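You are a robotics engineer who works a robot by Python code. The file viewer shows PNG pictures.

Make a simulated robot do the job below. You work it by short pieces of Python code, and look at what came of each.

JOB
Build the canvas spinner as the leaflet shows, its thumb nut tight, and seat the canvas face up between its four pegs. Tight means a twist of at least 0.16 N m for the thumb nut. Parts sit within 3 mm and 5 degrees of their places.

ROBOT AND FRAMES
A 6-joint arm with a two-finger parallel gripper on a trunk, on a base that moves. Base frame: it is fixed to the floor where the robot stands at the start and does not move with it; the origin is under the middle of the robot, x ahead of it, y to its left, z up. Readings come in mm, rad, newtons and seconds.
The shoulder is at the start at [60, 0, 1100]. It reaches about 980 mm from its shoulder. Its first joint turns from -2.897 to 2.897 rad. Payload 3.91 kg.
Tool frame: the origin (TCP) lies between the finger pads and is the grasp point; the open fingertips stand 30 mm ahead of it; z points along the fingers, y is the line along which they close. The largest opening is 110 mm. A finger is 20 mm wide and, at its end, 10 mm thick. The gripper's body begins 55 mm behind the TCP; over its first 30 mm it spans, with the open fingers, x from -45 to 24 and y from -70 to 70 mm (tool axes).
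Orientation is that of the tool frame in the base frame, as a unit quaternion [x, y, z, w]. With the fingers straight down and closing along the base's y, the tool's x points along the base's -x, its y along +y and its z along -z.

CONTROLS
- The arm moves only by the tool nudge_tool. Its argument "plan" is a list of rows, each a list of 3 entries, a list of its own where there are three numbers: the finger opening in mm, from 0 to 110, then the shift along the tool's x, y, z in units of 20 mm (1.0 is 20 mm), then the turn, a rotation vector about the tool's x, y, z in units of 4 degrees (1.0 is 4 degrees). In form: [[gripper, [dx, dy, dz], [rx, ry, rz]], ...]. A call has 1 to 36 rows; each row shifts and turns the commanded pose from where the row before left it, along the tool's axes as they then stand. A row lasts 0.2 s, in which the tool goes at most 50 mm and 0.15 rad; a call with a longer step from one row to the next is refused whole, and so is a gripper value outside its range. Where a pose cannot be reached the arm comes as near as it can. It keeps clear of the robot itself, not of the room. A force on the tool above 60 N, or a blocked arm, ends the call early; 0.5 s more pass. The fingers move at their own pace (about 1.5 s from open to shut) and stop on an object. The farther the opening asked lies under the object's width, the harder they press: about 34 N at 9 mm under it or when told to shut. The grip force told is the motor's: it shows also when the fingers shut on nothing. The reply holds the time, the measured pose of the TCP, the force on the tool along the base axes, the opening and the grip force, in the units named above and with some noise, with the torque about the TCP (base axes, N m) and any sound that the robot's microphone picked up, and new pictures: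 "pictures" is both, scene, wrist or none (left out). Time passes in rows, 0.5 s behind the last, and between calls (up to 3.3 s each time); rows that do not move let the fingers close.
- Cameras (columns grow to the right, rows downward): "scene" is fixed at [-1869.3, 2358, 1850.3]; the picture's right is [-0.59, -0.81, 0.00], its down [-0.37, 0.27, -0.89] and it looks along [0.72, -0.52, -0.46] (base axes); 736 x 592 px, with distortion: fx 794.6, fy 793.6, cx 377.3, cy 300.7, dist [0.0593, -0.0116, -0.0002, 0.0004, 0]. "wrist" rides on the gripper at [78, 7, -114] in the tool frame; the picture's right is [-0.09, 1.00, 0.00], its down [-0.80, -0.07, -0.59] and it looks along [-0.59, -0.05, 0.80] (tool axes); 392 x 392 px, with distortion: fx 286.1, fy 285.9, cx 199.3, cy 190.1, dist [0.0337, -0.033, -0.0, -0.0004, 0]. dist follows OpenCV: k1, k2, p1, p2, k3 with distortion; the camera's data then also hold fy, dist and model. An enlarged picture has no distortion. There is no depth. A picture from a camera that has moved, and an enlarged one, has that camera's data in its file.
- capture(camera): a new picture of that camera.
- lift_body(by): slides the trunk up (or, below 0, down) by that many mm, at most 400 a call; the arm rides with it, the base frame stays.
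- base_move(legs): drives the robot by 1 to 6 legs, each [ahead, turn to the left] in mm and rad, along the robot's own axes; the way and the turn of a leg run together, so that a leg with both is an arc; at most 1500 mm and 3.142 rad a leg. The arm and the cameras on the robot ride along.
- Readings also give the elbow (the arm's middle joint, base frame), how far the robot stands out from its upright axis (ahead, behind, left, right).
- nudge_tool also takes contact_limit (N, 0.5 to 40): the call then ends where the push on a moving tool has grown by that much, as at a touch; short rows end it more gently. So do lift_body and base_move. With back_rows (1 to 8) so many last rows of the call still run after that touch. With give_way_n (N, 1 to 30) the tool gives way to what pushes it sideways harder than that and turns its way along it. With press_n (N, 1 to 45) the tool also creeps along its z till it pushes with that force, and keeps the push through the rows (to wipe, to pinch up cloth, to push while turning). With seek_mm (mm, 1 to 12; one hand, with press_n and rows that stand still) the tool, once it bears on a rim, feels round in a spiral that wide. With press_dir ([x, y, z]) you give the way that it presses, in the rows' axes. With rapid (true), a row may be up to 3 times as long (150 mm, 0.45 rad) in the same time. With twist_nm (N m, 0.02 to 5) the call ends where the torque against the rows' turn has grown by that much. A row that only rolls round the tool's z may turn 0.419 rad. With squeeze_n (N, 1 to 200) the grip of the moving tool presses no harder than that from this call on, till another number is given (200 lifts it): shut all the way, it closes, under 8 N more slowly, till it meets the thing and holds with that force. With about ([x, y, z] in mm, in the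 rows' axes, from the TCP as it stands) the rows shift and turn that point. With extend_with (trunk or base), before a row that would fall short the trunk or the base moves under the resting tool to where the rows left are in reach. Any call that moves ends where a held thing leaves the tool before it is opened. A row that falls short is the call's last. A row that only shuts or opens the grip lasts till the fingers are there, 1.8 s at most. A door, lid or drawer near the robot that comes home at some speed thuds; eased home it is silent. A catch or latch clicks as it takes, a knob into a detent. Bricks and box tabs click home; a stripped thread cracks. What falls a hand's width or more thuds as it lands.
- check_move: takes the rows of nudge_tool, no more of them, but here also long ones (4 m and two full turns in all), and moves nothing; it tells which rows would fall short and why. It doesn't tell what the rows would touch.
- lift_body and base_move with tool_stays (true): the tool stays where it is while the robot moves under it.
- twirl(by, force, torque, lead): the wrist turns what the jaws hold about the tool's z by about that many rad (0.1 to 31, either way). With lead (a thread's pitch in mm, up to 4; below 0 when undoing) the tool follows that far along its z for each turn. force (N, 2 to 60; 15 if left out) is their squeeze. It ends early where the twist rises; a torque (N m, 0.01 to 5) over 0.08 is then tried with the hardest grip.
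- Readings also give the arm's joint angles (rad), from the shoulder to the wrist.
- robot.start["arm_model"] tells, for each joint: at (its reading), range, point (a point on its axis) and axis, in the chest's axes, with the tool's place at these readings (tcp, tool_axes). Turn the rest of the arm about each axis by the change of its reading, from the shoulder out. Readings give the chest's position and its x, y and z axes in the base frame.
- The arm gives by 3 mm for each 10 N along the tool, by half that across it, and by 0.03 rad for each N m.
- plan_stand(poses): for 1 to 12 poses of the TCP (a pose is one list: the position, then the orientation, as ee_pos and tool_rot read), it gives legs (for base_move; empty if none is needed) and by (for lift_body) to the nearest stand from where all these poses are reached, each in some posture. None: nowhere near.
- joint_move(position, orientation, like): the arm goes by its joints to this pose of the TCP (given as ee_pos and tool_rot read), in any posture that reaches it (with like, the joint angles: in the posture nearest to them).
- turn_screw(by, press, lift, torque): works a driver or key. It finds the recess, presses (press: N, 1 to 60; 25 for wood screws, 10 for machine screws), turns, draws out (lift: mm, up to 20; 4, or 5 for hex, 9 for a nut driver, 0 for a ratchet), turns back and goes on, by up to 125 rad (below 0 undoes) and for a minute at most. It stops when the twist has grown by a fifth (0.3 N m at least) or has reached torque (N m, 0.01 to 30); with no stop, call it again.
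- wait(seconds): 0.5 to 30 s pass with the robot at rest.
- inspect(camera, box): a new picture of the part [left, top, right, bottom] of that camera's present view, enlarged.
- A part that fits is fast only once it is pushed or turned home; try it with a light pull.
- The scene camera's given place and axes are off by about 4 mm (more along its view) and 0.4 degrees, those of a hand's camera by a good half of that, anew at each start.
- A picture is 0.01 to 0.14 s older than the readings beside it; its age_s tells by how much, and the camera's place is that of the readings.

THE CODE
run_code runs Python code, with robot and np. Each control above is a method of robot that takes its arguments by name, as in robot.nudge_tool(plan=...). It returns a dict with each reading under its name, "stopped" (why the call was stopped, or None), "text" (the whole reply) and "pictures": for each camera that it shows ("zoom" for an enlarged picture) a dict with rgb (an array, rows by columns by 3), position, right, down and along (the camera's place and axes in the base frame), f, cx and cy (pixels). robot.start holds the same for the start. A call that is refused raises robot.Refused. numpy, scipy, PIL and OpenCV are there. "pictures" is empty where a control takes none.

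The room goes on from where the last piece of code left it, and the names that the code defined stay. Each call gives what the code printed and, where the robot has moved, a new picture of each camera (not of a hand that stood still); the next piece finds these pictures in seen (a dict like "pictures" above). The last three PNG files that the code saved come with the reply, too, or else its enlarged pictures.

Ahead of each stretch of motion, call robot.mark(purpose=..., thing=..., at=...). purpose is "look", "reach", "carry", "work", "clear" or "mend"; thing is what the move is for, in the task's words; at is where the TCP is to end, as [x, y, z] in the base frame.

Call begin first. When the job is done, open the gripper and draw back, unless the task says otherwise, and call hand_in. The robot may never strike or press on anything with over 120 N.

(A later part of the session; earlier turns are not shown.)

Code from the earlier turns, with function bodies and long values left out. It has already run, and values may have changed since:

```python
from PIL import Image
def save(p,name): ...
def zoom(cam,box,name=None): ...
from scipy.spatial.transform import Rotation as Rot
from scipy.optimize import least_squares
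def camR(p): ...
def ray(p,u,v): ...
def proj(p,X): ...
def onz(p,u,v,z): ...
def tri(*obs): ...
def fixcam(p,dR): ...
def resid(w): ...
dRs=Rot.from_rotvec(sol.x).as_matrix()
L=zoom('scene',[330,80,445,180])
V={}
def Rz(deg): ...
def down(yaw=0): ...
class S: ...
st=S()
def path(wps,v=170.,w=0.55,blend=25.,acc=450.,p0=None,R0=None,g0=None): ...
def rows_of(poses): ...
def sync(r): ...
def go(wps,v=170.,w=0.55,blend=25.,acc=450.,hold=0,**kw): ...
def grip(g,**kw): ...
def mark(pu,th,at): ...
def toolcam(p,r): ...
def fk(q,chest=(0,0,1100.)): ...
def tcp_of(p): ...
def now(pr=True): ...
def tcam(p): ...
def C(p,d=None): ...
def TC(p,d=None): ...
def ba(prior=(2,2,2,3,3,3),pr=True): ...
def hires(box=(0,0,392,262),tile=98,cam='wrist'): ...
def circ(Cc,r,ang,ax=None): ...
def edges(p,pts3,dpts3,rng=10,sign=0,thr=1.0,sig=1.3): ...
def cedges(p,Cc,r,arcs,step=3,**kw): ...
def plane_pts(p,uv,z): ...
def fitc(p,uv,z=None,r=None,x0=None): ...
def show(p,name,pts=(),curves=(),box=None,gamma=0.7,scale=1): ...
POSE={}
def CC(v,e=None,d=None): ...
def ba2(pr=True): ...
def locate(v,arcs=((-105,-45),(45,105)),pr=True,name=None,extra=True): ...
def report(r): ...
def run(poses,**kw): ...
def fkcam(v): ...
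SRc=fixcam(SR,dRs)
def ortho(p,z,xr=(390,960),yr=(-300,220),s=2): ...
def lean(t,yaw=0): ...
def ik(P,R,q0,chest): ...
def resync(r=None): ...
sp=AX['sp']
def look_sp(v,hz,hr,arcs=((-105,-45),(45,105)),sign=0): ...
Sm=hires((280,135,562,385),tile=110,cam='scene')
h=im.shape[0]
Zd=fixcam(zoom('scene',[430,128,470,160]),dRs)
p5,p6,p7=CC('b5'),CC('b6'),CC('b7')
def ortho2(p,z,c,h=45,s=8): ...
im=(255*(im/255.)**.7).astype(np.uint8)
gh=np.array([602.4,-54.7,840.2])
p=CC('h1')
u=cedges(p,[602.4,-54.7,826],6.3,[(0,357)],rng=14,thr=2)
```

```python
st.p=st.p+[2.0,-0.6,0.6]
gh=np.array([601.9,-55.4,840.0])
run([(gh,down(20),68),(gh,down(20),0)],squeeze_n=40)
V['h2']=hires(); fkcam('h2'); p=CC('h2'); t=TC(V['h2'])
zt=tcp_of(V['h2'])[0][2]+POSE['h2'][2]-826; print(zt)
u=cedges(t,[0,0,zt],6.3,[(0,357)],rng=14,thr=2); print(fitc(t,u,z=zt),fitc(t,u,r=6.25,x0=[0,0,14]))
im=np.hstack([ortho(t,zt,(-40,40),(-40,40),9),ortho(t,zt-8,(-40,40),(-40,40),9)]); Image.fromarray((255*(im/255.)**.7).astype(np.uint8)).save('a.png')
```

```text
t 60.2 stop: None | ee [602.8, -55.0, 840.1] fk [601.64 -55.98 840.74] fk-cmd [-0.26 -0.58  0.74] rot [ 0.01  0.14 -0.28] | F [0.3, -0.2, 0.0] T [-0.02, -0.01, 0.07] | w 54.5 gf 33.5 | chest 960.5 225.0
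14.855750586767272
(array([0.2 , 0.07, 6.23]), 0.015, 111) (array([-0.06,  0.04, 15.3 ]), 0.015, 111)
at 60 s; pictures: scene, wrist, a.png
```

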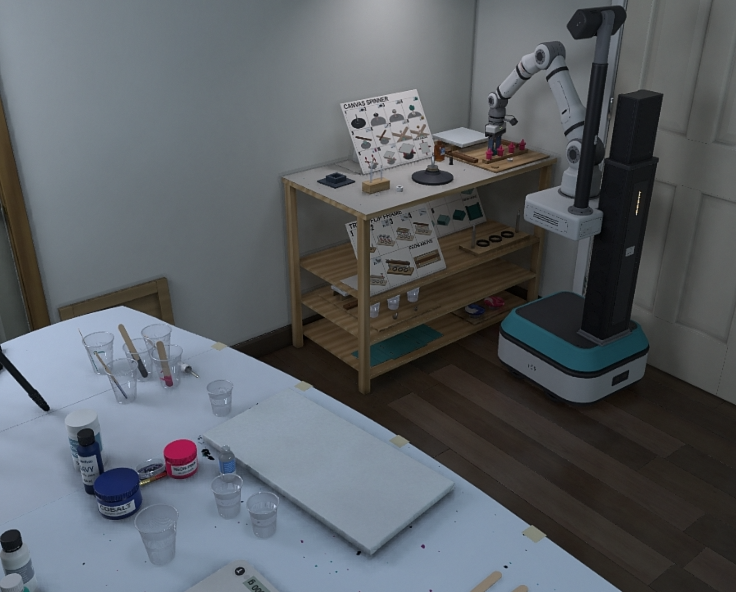

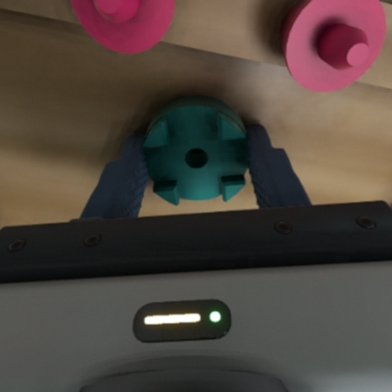

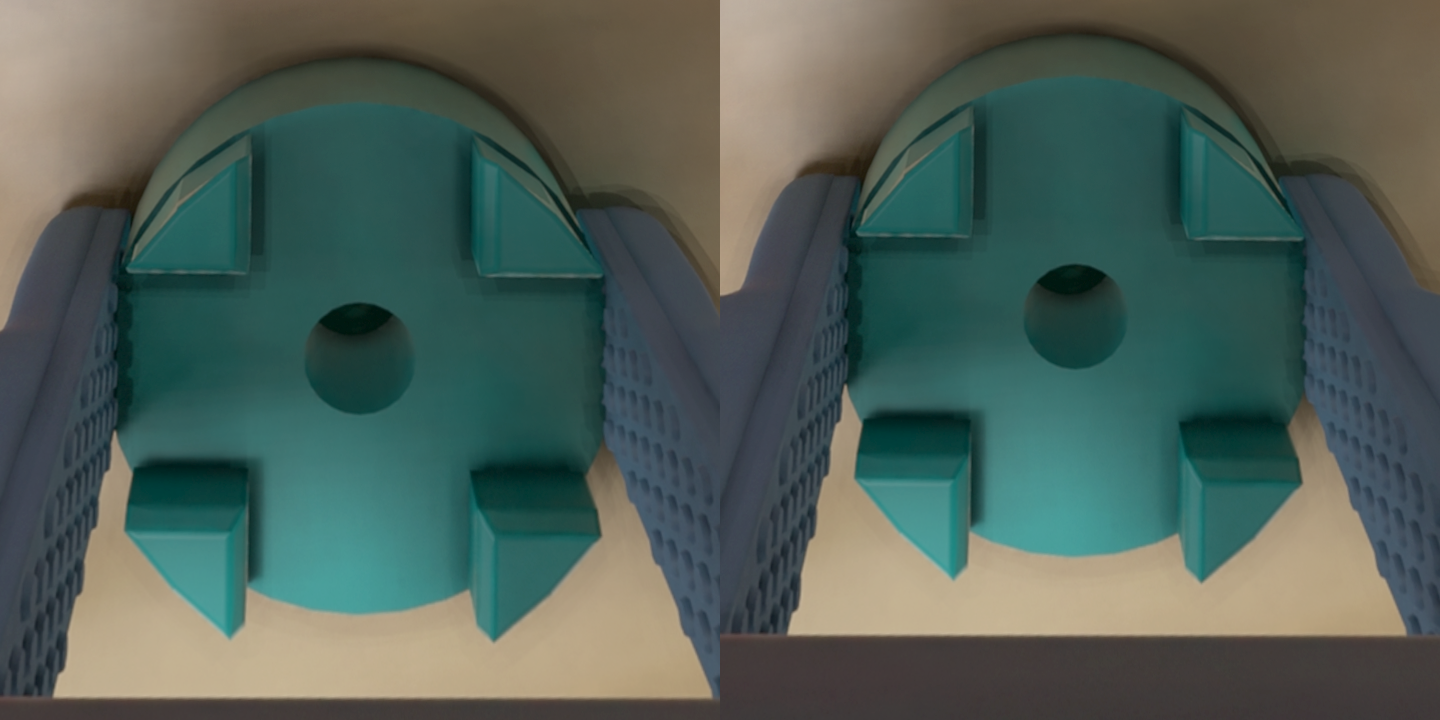

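```python
tg=np.array([sp[0]+0.1,sp[1],946])
mark('carry','hub',[tg[0],tg[1],886])
r=go([(gh+[2,0,45],None,0),(gh+[0,20,105],down(20),0),([535,300,985],down(4),0),(tg+[0,0,30],down(4),0),(tg,down(4),0)],v=150,acc=200,blend=35,hold=3)
e=look_sp('h3',15.0,6.24)
```

```text
t 65.3 stop: None | ee [519.6, 358.2, 944.4] fk [518.98 358.76 943.45] fk-cmd [-1.5  -0.95 -2.55] rot [-0.39  0.09  0.15] | F [0.4, -0.1, -1.1] T [0.01, -0.01, 0.02] | w 54.2 gf 33.9 | chest 960.5 225.0
    {'mean force': [-0.06, 0.11, -0.74]}
vision tcp [519.75 358.56 944.36] corr [-0.94  0.02 -0.76 -0.    0.43  0.  ] n 69 med 0.04338165715427067 | minus cmd [-0.72 -1.16 -1.64]
hole in tool (array([0.09, 0.05, 6.25]), 0.009, 57) [ 0.23  0.06 14.75]
hole - spindle [-0.75 -1.2 ] hole top z 929.355691241542
at 65 s; pictures: scene, wrist, a.png
```

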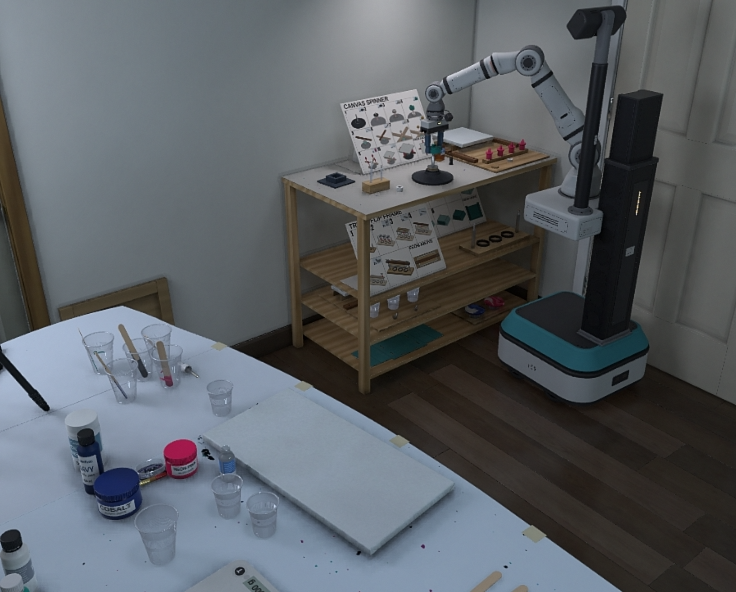

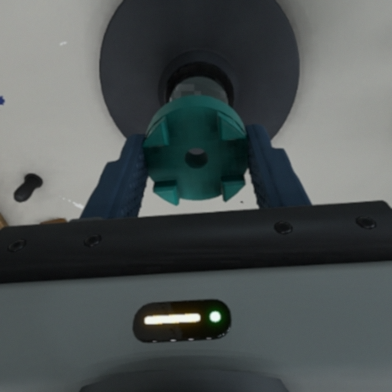

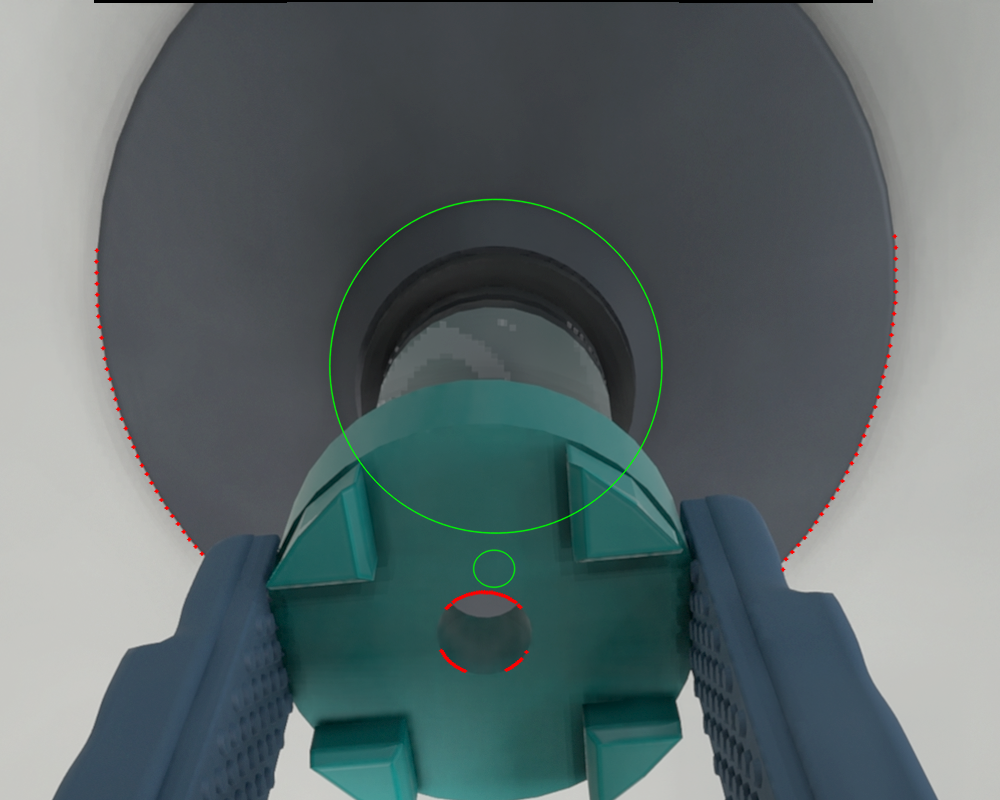

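```python
tg=st.p+[-e[0],-e[1],0]; tg[2]=887
r=go([([tg[0],tg[1],943],None,0),(tg,None,0)],v=30,blend=2,contact_limit=8)
V['h4']=hires(); P,uv=locate('h4',arcs=((-105,-65),(65,105))); show(V['h4'],'a.png',box=(300,0,1300,850)); zoom('scene',[408,140,458,188],'b.png')
```

```text
t 67.1 stop: stopped in row 6: the force on the tool changed by as much as was asked; the commanded pose now lies on the row's line, as far along as the tool got | ee [521.2, 359.7, 927.2] fk [521.6  360.83 926.99] fk-cmd [ 0.37 -0.08  0.  ] rot [-0.39  0.09  0.04] | F [0.0, -0.8, 1.2] T [0.0, -0.01, 0.0] | w 54.2 gf 33.8 | chest 960.4 225.0
    {'stopped in row 6': "the force on the tool changed by as much as was asked; the commanded pose now lies on the row's line, as far along as the tool got"}
vision tcp [521.84 361.01 927.13] corr [-0.25  0.04 -0.11  0.05  0.13  0.  ] n 54 med 0.04824238591663743 | minus cmd [0.61 0.1  0.14]
at 67 s; pictures: scene, wrist, a.png, b.png
```

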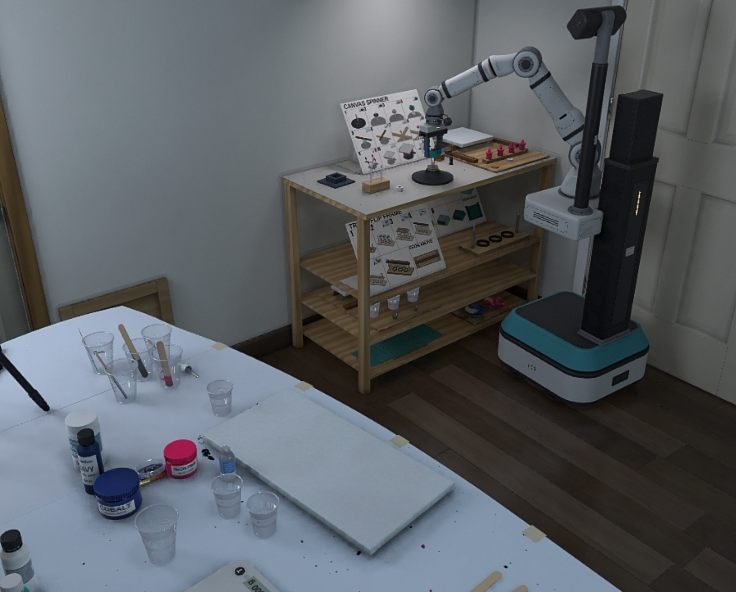

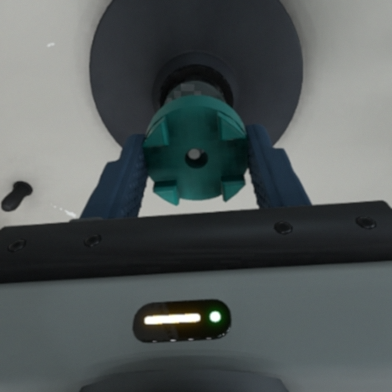

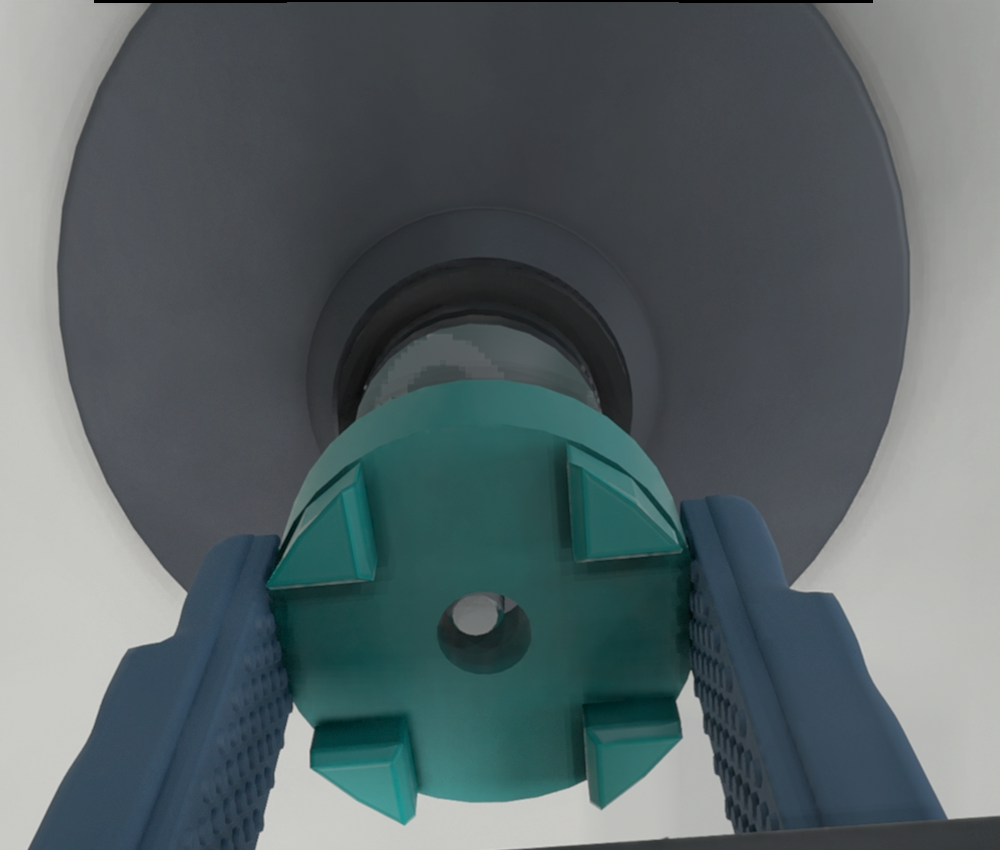

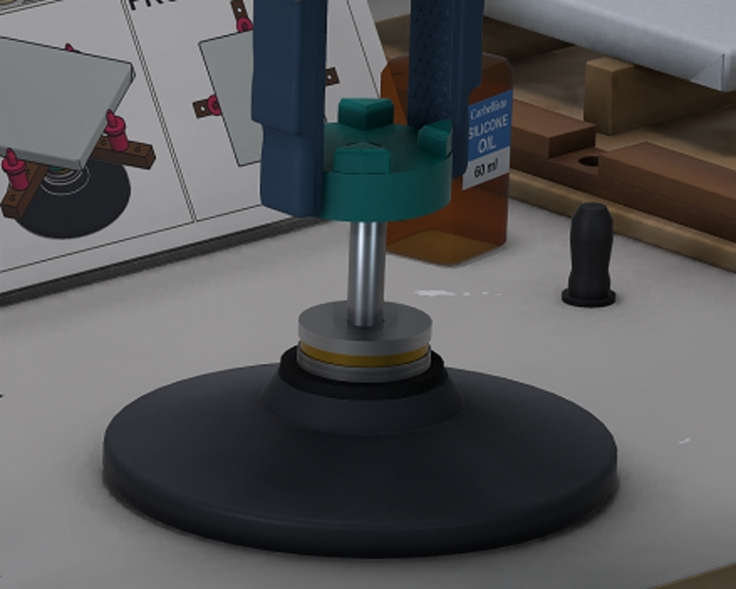

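```python
tg=st.p+[-1.3,-1.2,0]; tg[2]=886
r=go([(st.p+[-1.3,-1.2,0.5],None,0),(tg,None,0)],v=25,blend=0,acc=40,contact_limit=9)
zoom('scene',[408,140,458,188],'b.png')
```

```text
t 69.7 stop: None | ee [520.7, 358.9, 884.7] fk [519.68 359.83 884.78] fk-cmd [-0.24  0.11 -1.22] rot [-0.44  0.34  0.11] | F [-4.3, -0.1, 0.2] T [0.03, 0.06, -0.02] | w 54.2 gf 33.7 | chest 960.5 225.0
at 70 s; pictures: scene, wrist, b.png
```

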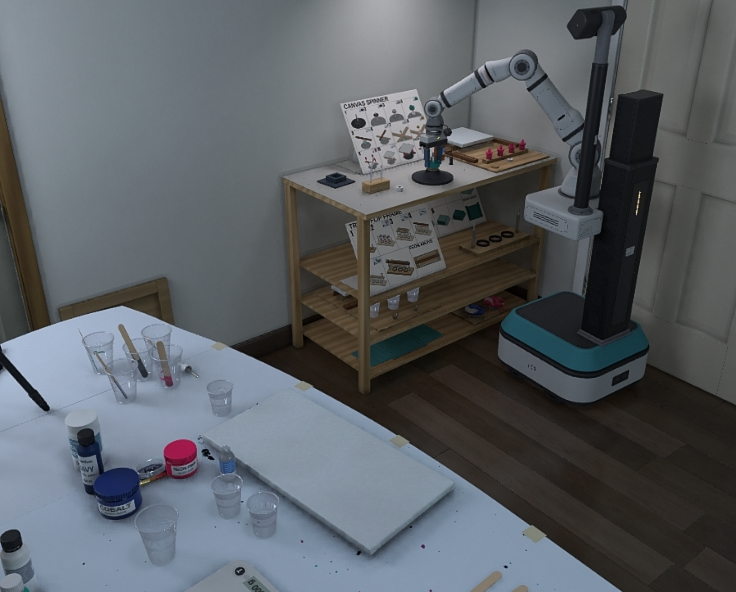

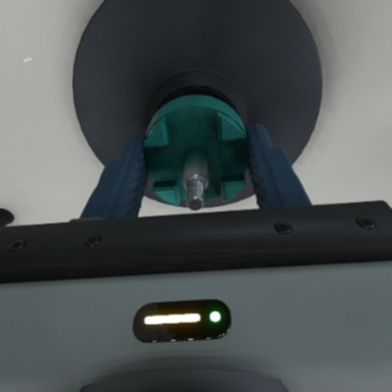

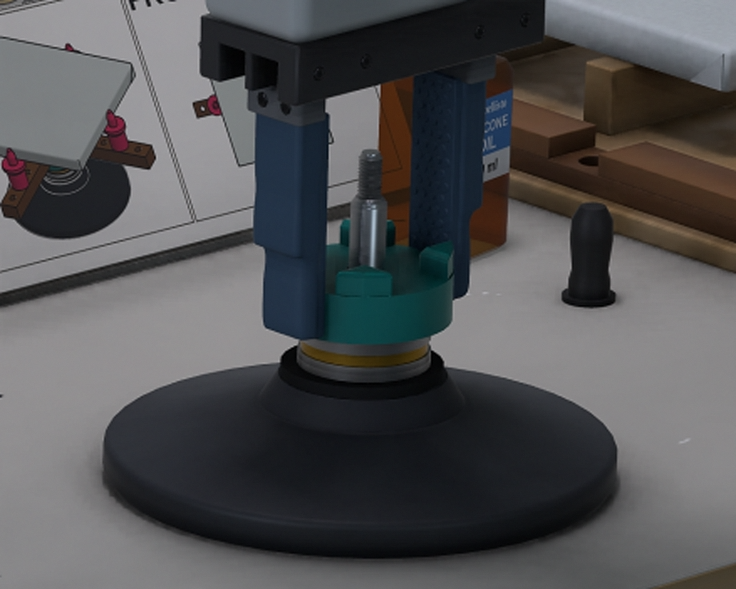

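```python
p7=CC('b7'); pb=CC('b1'); p2=CC('b2')
print('bottle mouth',tri((p7,1478,724),(SRc,83,229)))
print('leaflet corner',onz(pb,1297,453,800),onz(p7,1173,712,800), 'top',tri((fixcam(L,dRs),540,53),(pb,1410,805))[0])
Lc=fixcam(L,dRs); o,d=ray(pb,1410,805)
print('armA hole',tri((pb,1188,335),(p7,1038,611)), 'inner hole',tri((p7,1032,287),(CC('s1'),894,692)))
im=np.hstack([ortho(p7,826,(560,800),(70,130),4),ortho(pb,826,(560,800),(70,130),4),ortho(p7,817,(560,800),(70,130),4)]); Image.fromarray((255*(im/255.)**.7).astype(np.uint8)).save('a.png')
for z in (824,826):
  print(z,[onz(p7,u,v,z) for u,v in ((993,589),(1089,577),(999,675),(1090,665),(960,5),(1088,5))])
```

```text
bottle mouth (array([694.62, 179.41, 885.24]), [1.57, 1.57])
leaflet corner [744.75 146.86 800.  ] [745.67 146.29 800.  ] top [ 803.74  153.57 1019.36]
armA hole (array([699.68, 103.32, 816.53]), [0.09, 0.09]) inner hole (array([619.15,  98.4 , 824.18]), [0.7, 0.7])
824 [array([688.38,  90.9 , 824.  ]), array([687.08, 113.84, 824.  ]), array([713.25,  92.83, 824.  ]), array([712.18, 115.73, 824.  ]), array([568.95,  83.04, 824.  ]), array([570.93, 106.04, 824.  ])]
826 [array([687.28,  90.62, 826.  ]), array([685.99, 113.36, 826.  ]), array([711.94,  92.53, 826.  ]), array([710.89, 115.25, 826.  ]), array([568.81,  82.81, 826.  ]), array([570.78, 105.63, 826.  ])]
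at 70 s; pictures: a.png
```

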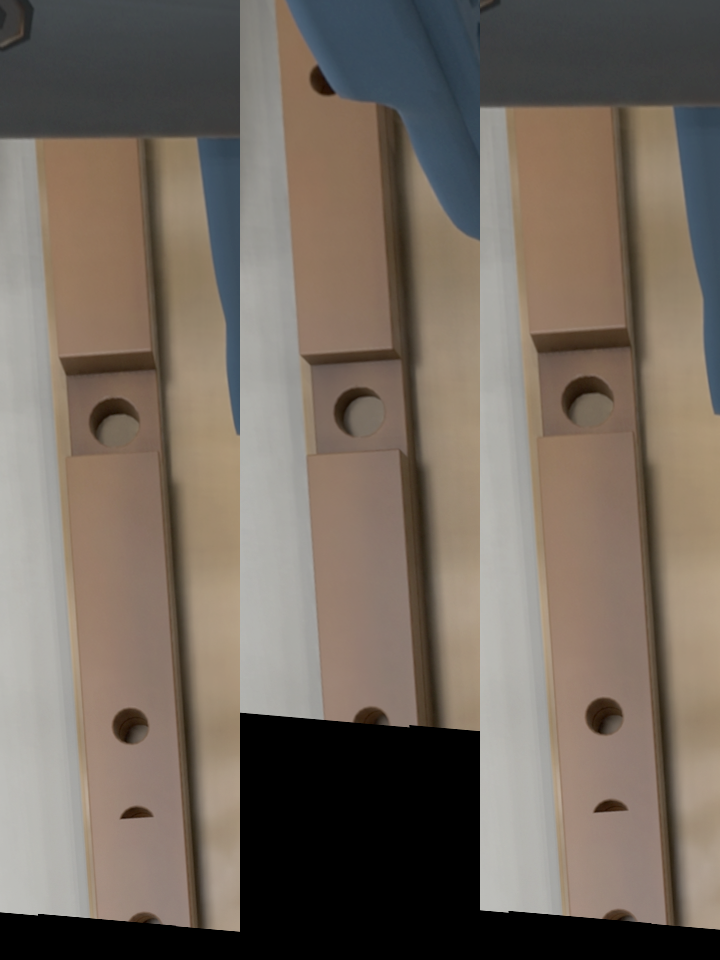

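```python
mark('clear','hub',[st.p[0],st.p[1],960])
grip(66)
ga=np.array([699.7,103.3,839.7])
st.R=Rot.from_rotvec(np.radians([-0.25,0.12,0]))*st.R
mark('reach','lower arm',ga)
r=go([([st.p[0],st.p[1],955],down(4),66),([560,290,975],down(3.8),55),(ga+[-15,0,120],None,42),(ga+[0,0,75],None,40),(ga+[0,0,3],None,40)],blend=35,acc=220,hold=2)
V['a1']=hires(); fkcam('a1'); p=CC('a1'); t=TC(V['a1'])
u=cedges(p,[699.7,103.3,816],6.3,[(0,357)],rng=16,thr=2); print(fitc(p,u,z=816))
show(p,'a.png',pts=[u]); zoom('scene',[408,120,478,188],'b.png')
```

```text
t 70.8 stop: None | ee [520.9, 358.9, 884.8] fk [520.06 359.69 885.29] fk-cmd [ 0.13 -0.03 -0.71] rot [-0.38  0.1   0.06] | F [0.6, -0.1, -0.2] T [-0.01, 0.01, -0.03] | w 66.5 gf 0.0 | chest 960.5 225.0
    {'mean force': [-0.32, -0.27, -0.42]}
t 75.1 stop: None | ee [699.0, 101.7, 841.0] fk [698.96 101.95 840.67] fk-cmd [-0.74 -1.35 -2.03] rot [-0.12 -0.17 -0.09] | F [-0.1, 0.0, 0.2] T [0.0, 0.0, -0.03] | w 40.0 gf 0.0 | chest 960.5 225.0
    {'mean force': [-0.4, 0.28, -0.3]}
(array([700.4 , 103.96,   6.32]), 0.092, 83)
at 75 s; pictures: scene, wrist, a.png, b.png
```

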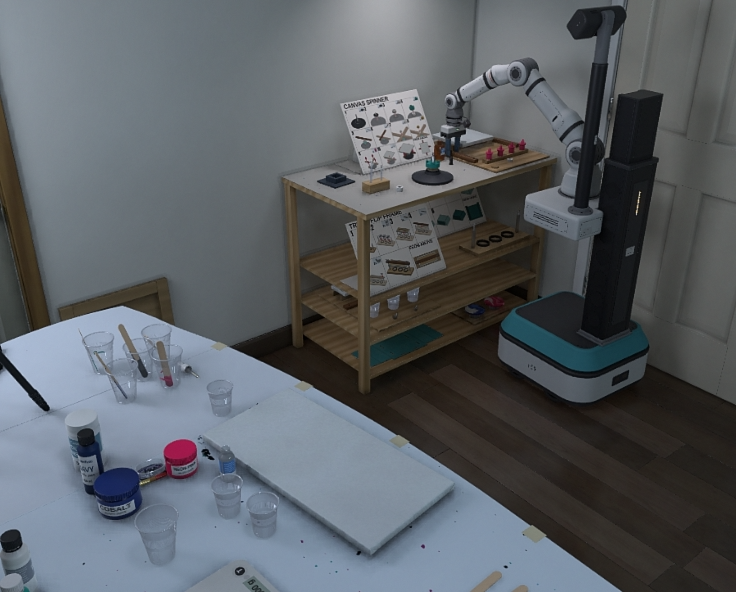

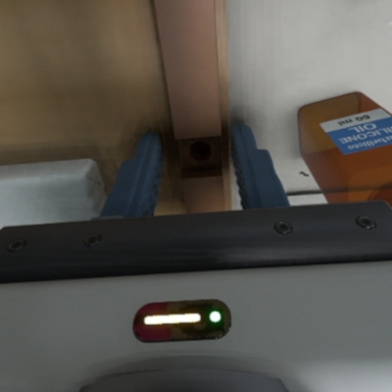

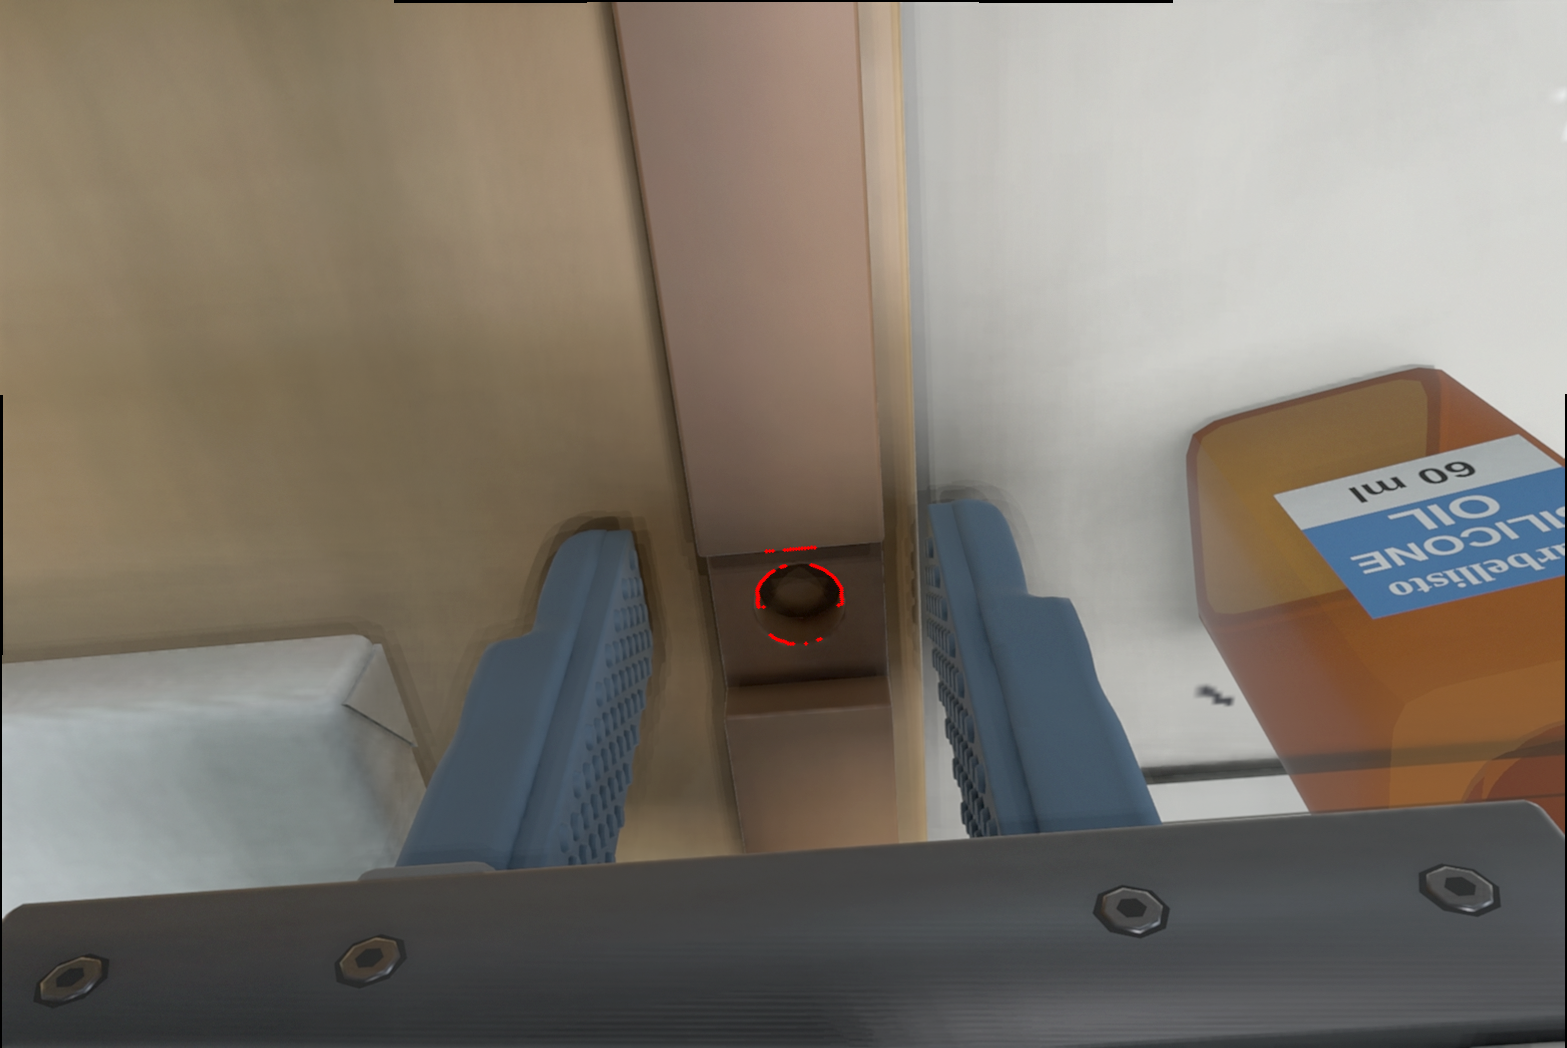

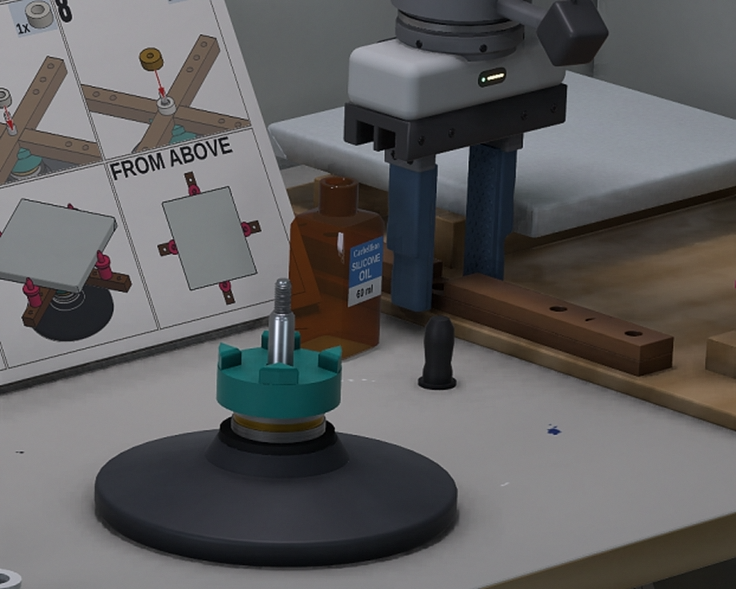

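```python
ga=st.p+[1.1,1.7,-1.0]
run([(ga,st.R,34),(ga,st.R,0)],squeeze_n=200)
V['a2']=hires(); fkcam('a2'); t=TC(V['a2'])
zt=tcp_of(V['a2'])[0][2]+POSE['a2'][2]; print(zt)
def fitline(t,z,y,x0,x1,sign=0,rng=12,thr=2):
    xs=np.linspace(x0,x1,30); A=np.c_[xs,np.full(30,y),np.full(30,z)]; B=A+[0,np.sign(y),0]
    uv=edges(t,A,B,rng=rng,sign=sign,thr=thr); Q=plane_pts(t,uv,z)
    s=least_squares(lambda k:Q[:,1]-k[0]-k[1]*Q[:,0],[y,0],loss='soft_l1',f_scale=.05); return s.x[0],np.degrees(s.x[1]),uv
l1=fitline(t,zt-824,-12,14,70); l2=fitline(t,zt-824,12,14,70); print(l1[:2],l2[:2])
u=cedges(t,[0,0,zt-816],6.3,[(-100,-40),(40,100),(140,220)],rng=7,thr=1); print(fitc(t,u,z=zt-816))
show(t,'a.png',pts=[u,l1[2],l2[2]],box=(500,0,1100,860),gamma=.55)
```

```text
t 76.0 stop: None | ee [699.9, 104.0, 840.5] fk [700.27 103.48 840.1 ] fk-cmd [-0.53 -1.52 -1.6 ] rot [-0.13 -0.11 -0.09] | F [0.1, -0.6, 1.3] T [0.0, 0.02, 0.0] | w 23.3 gf 34.4 | chest 960.6 225.0
840.819156679222
(np.float64(-12.059063318239826), np.float64(0.19993357238384893)) (np.float64(11.825653807878835), np.float64(-0.09526363921984186))
(array([ 0.25, -0.06,  6.29]), 0.082, 61)
at 76 s; pictures: scene, wrist, a.png
```

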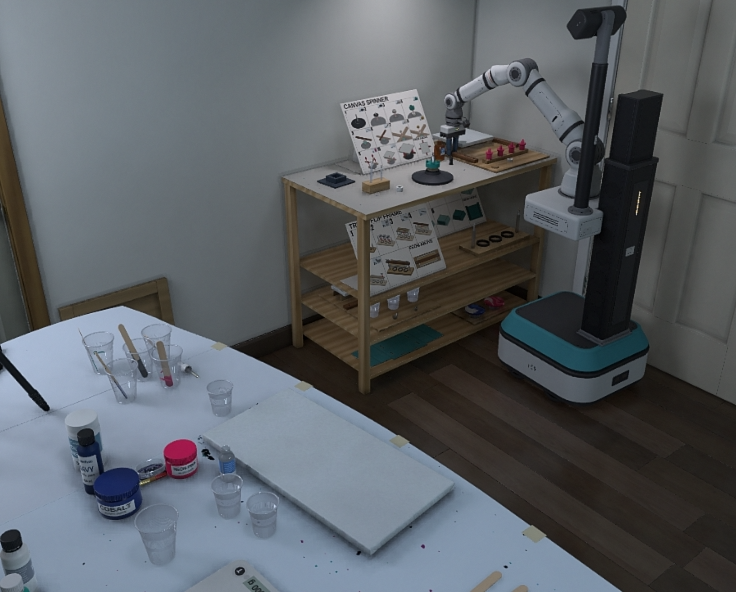

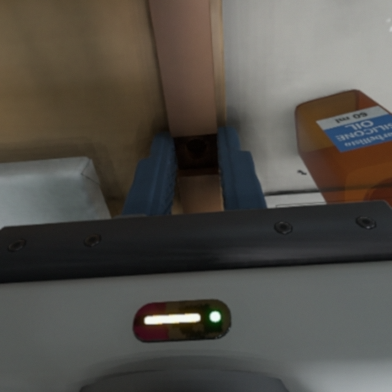

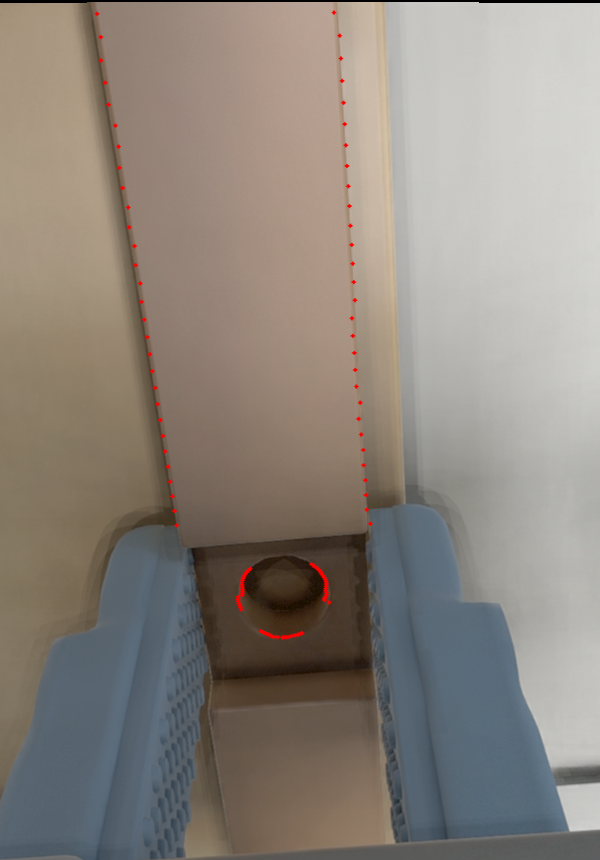

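```python
tg=np.array([sp[0]+0.25,sp[1],947.5])
mark('carry','lower arm',[tg[0],tg[1],903])
r=go([([699,104,880],None,0),([680,104,945],None,0),([570,125,975],None,0),([526,300,980],down(4),0),(tg+[0,0,28],down(4),0),(tg,down(4),0)],v=130,acc=130,blend=40,hold=3)
e=look_sp('a3',24.5,6.3)
p=CC('a3'); im=ortho(p,871,(480,560),(320,400),9); Image.fromarray((255*(im/255.)**.6).astype(np.uint8)).save('b.png'); zoom('scene',[400,130,470,188],'c.png')
```

```text
t 81.5 stop: None | ee [519.9, 359.7, 947.1] fk [519.6  361.2  947.04] fk-cmd [-1.03  1.49 -0.46] rot [-0.06 -0.17 -0.31] | F [0.1, -0.9, -1.6] T [-0.01, 0.01, -0.02] | w 23.3 gf 33.7 | chest 960.5 225.0
    {'mean force': [0.38, 0.28, -0.58]}
vision tcp [520.48 360.58 947.58] corr [-0.45  0.06  0.09  0.03  0.18  0.  ] n 82 med 0.04952072402745955 | minus cmd [-0.14  0.87  0.08]
hole in tool (array([0.54, 0.02, 6.34]), 0.033, 77) [ 1.07  0.08 23.51]
hole - spindle [-0.37  0.83] hole top z 923.0770830535483
at 82 s; pictures: scene, wrist, a.png, b.png, c.png
```

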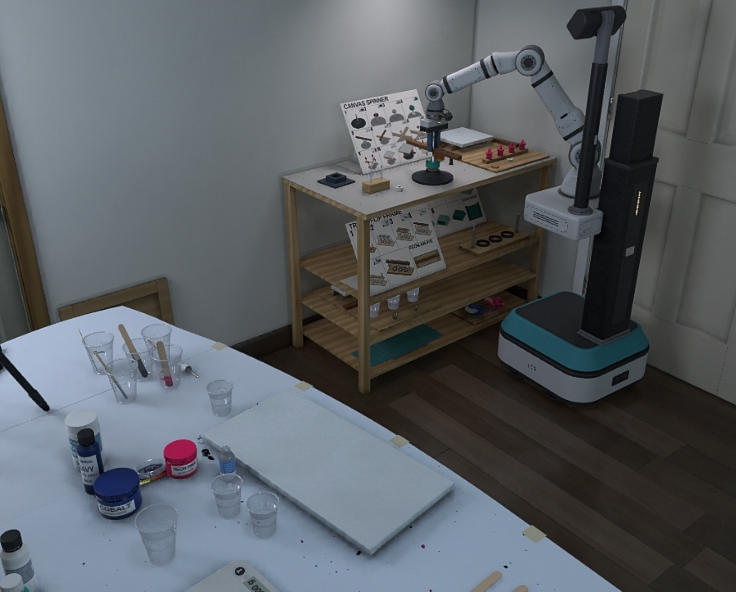

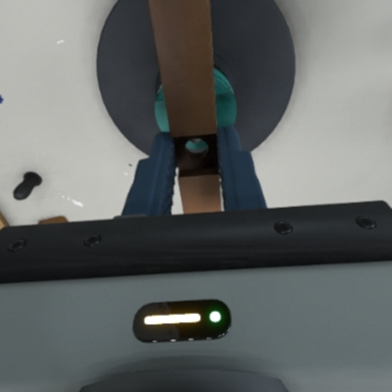

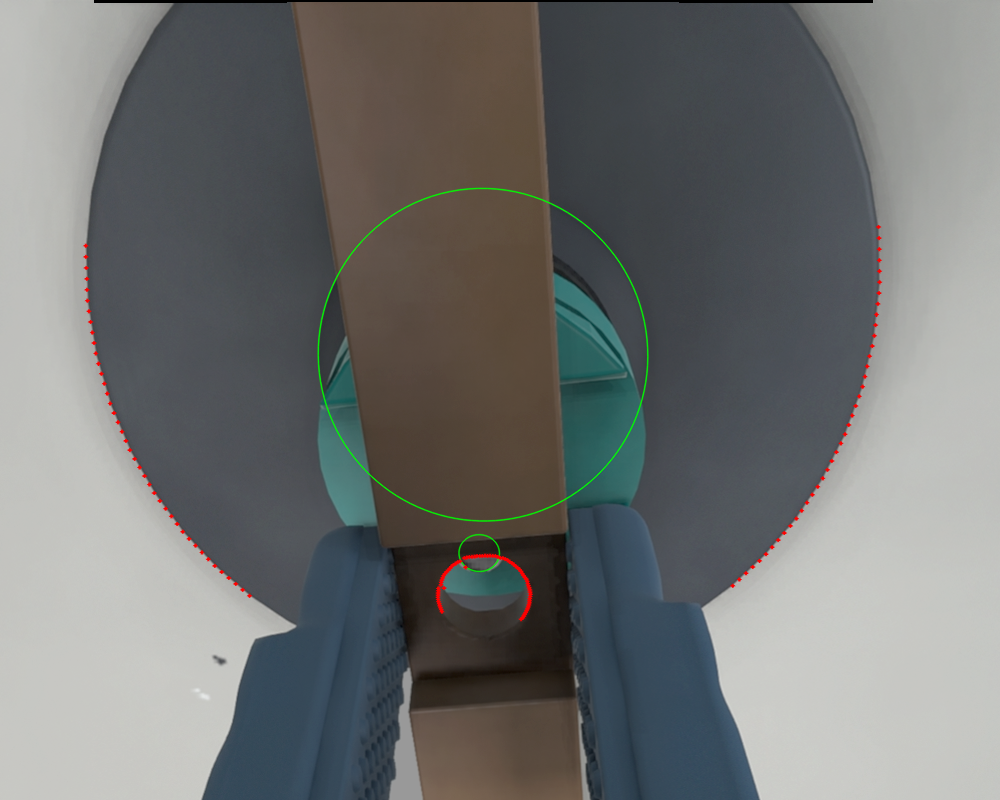

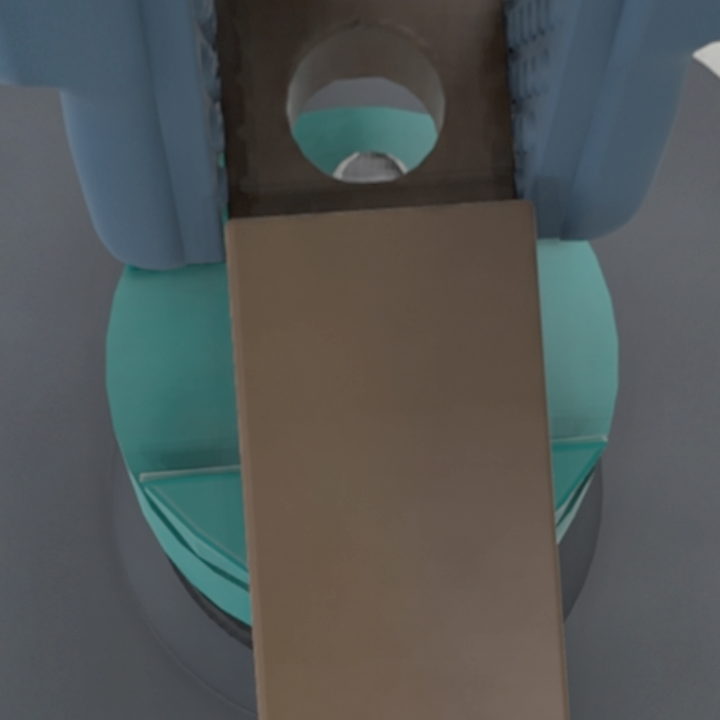

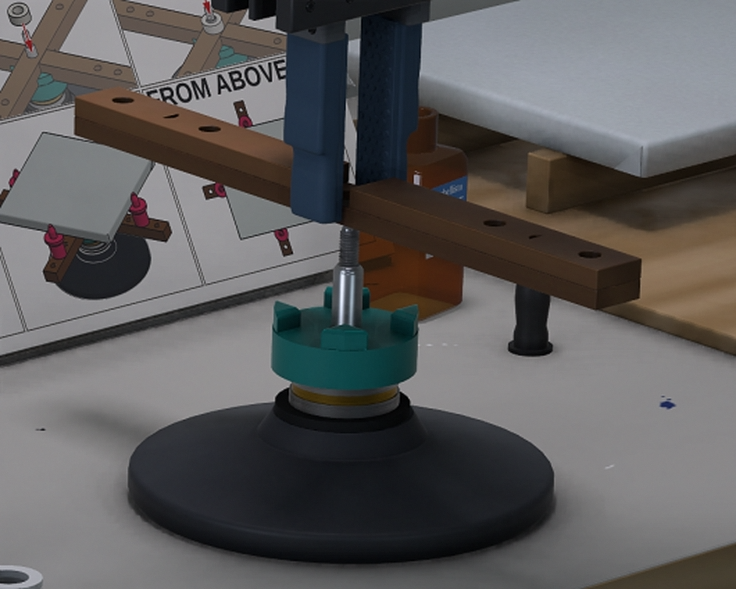

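```python
tg=st.p+[0.2,-0.5,0]; tg[2]=902.5
r=go([([tg[0],tg[1],942],down(4.7),0),(tg,None,0)],v=25,blend=2,contact_limit=8)
V['a4']=hires(); P,uv=locate('a4',arcs=((-105,-55),(55,105))); show(V['a4'],'a.png',box=(300,0,1300,850)); zoom('scene',[400,130,470,188],'c.png')
```

```text
t 83.9 stop: None | ee [519.4, 359.2, 901.8] fk [520.07 358.86 902.86] fk-cmd [-0.75 -0.35  0.36] rot [-0.02 -0.13 -0.16] | F [-1.4, 4.1, 0.8] T [0.11, 0.05, -0.01] | w 23.3 gf 34.4 | chest 960.5 225.0
vision tcp [520.65 359.3  903.57] corr [ 0.57  0.4   0.    0.13 -0.19  0.04] n 68 med 0.04455715322032461 | minus cmd [-0.17  0.09  1.07]
at 84 s; pictures: scene, wrist, a.png, c.png
```

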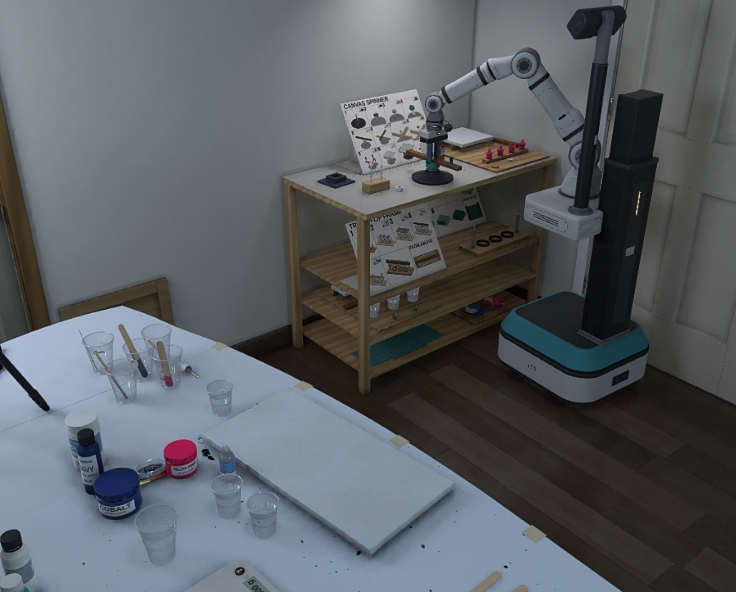

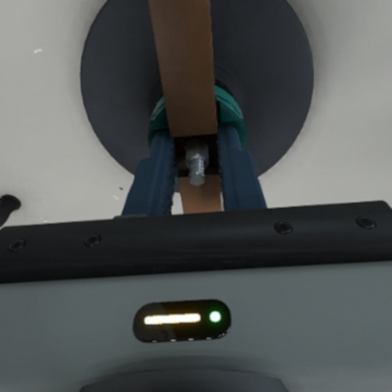

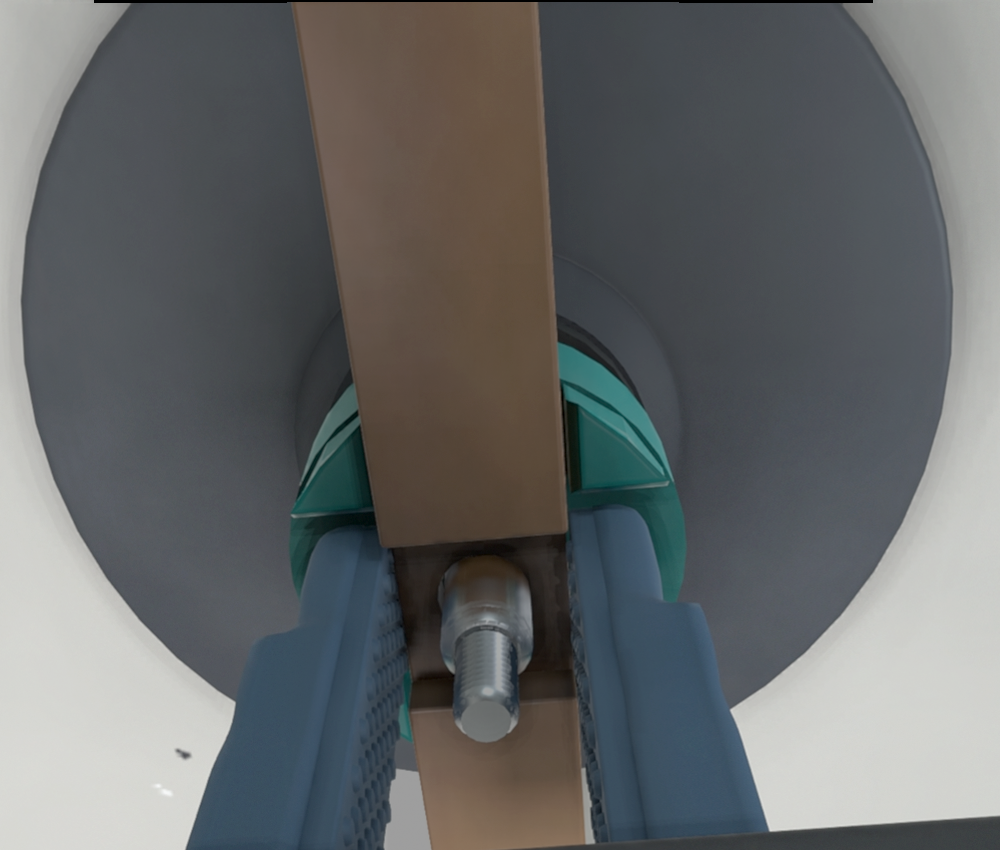

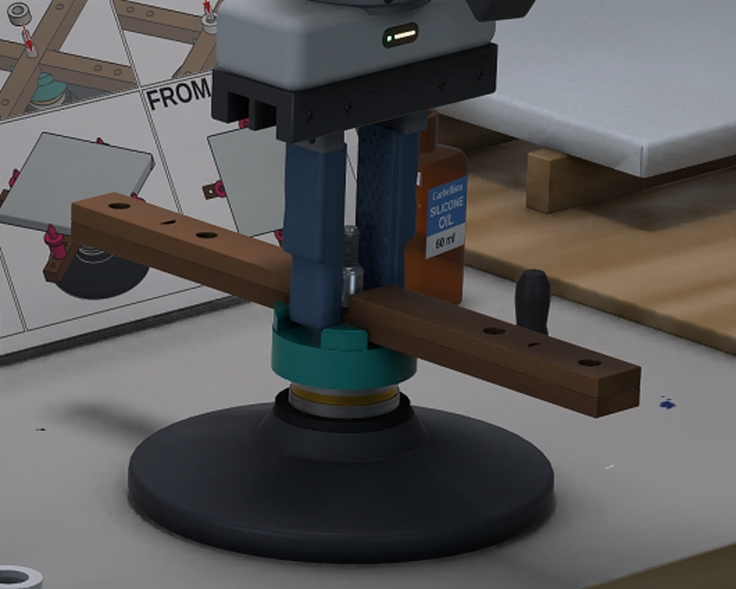

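```python
ca=CC('start'); ps1=CC('s1'); pb=CC('b1')
show(ca,'a.png',box=(0,0,500,400),gamma=.45,scale=2); show(pb,'b.png',box=(0,60,420,900),gamma=.7); show(ps1,'c.png',box=(0,0,520,200),gamma=.45,scale=2)
print('table right edge',onz(pb,0,342,800),onz(pb,250,850,800),onz(ps1,0,690,800))
print('armB',[onz(pb,u,v,824) for u,v in ((108,373),(255,620),(8,88),(290,700),(0,270),(300,770))])
```

```text
table right edge [ 676.11 -243.8   800.  ] [ 876.35 -243.14  800.  ] [ 603.08 -255.86  800.  ]
armB [array([ 681.34, -200.98,  824.  ]), array([ 762.01, -188.76,  824.  ]), array([ 612. , -194.7,  824. ]), array([ 793.06, -188.25,  824.  ]), array([ 652.38, -217.63,  824.  ]), array([ 822.23, -195.03,  824.  ])]
at 84 s; pictures: a.png, b.png, c.png
```

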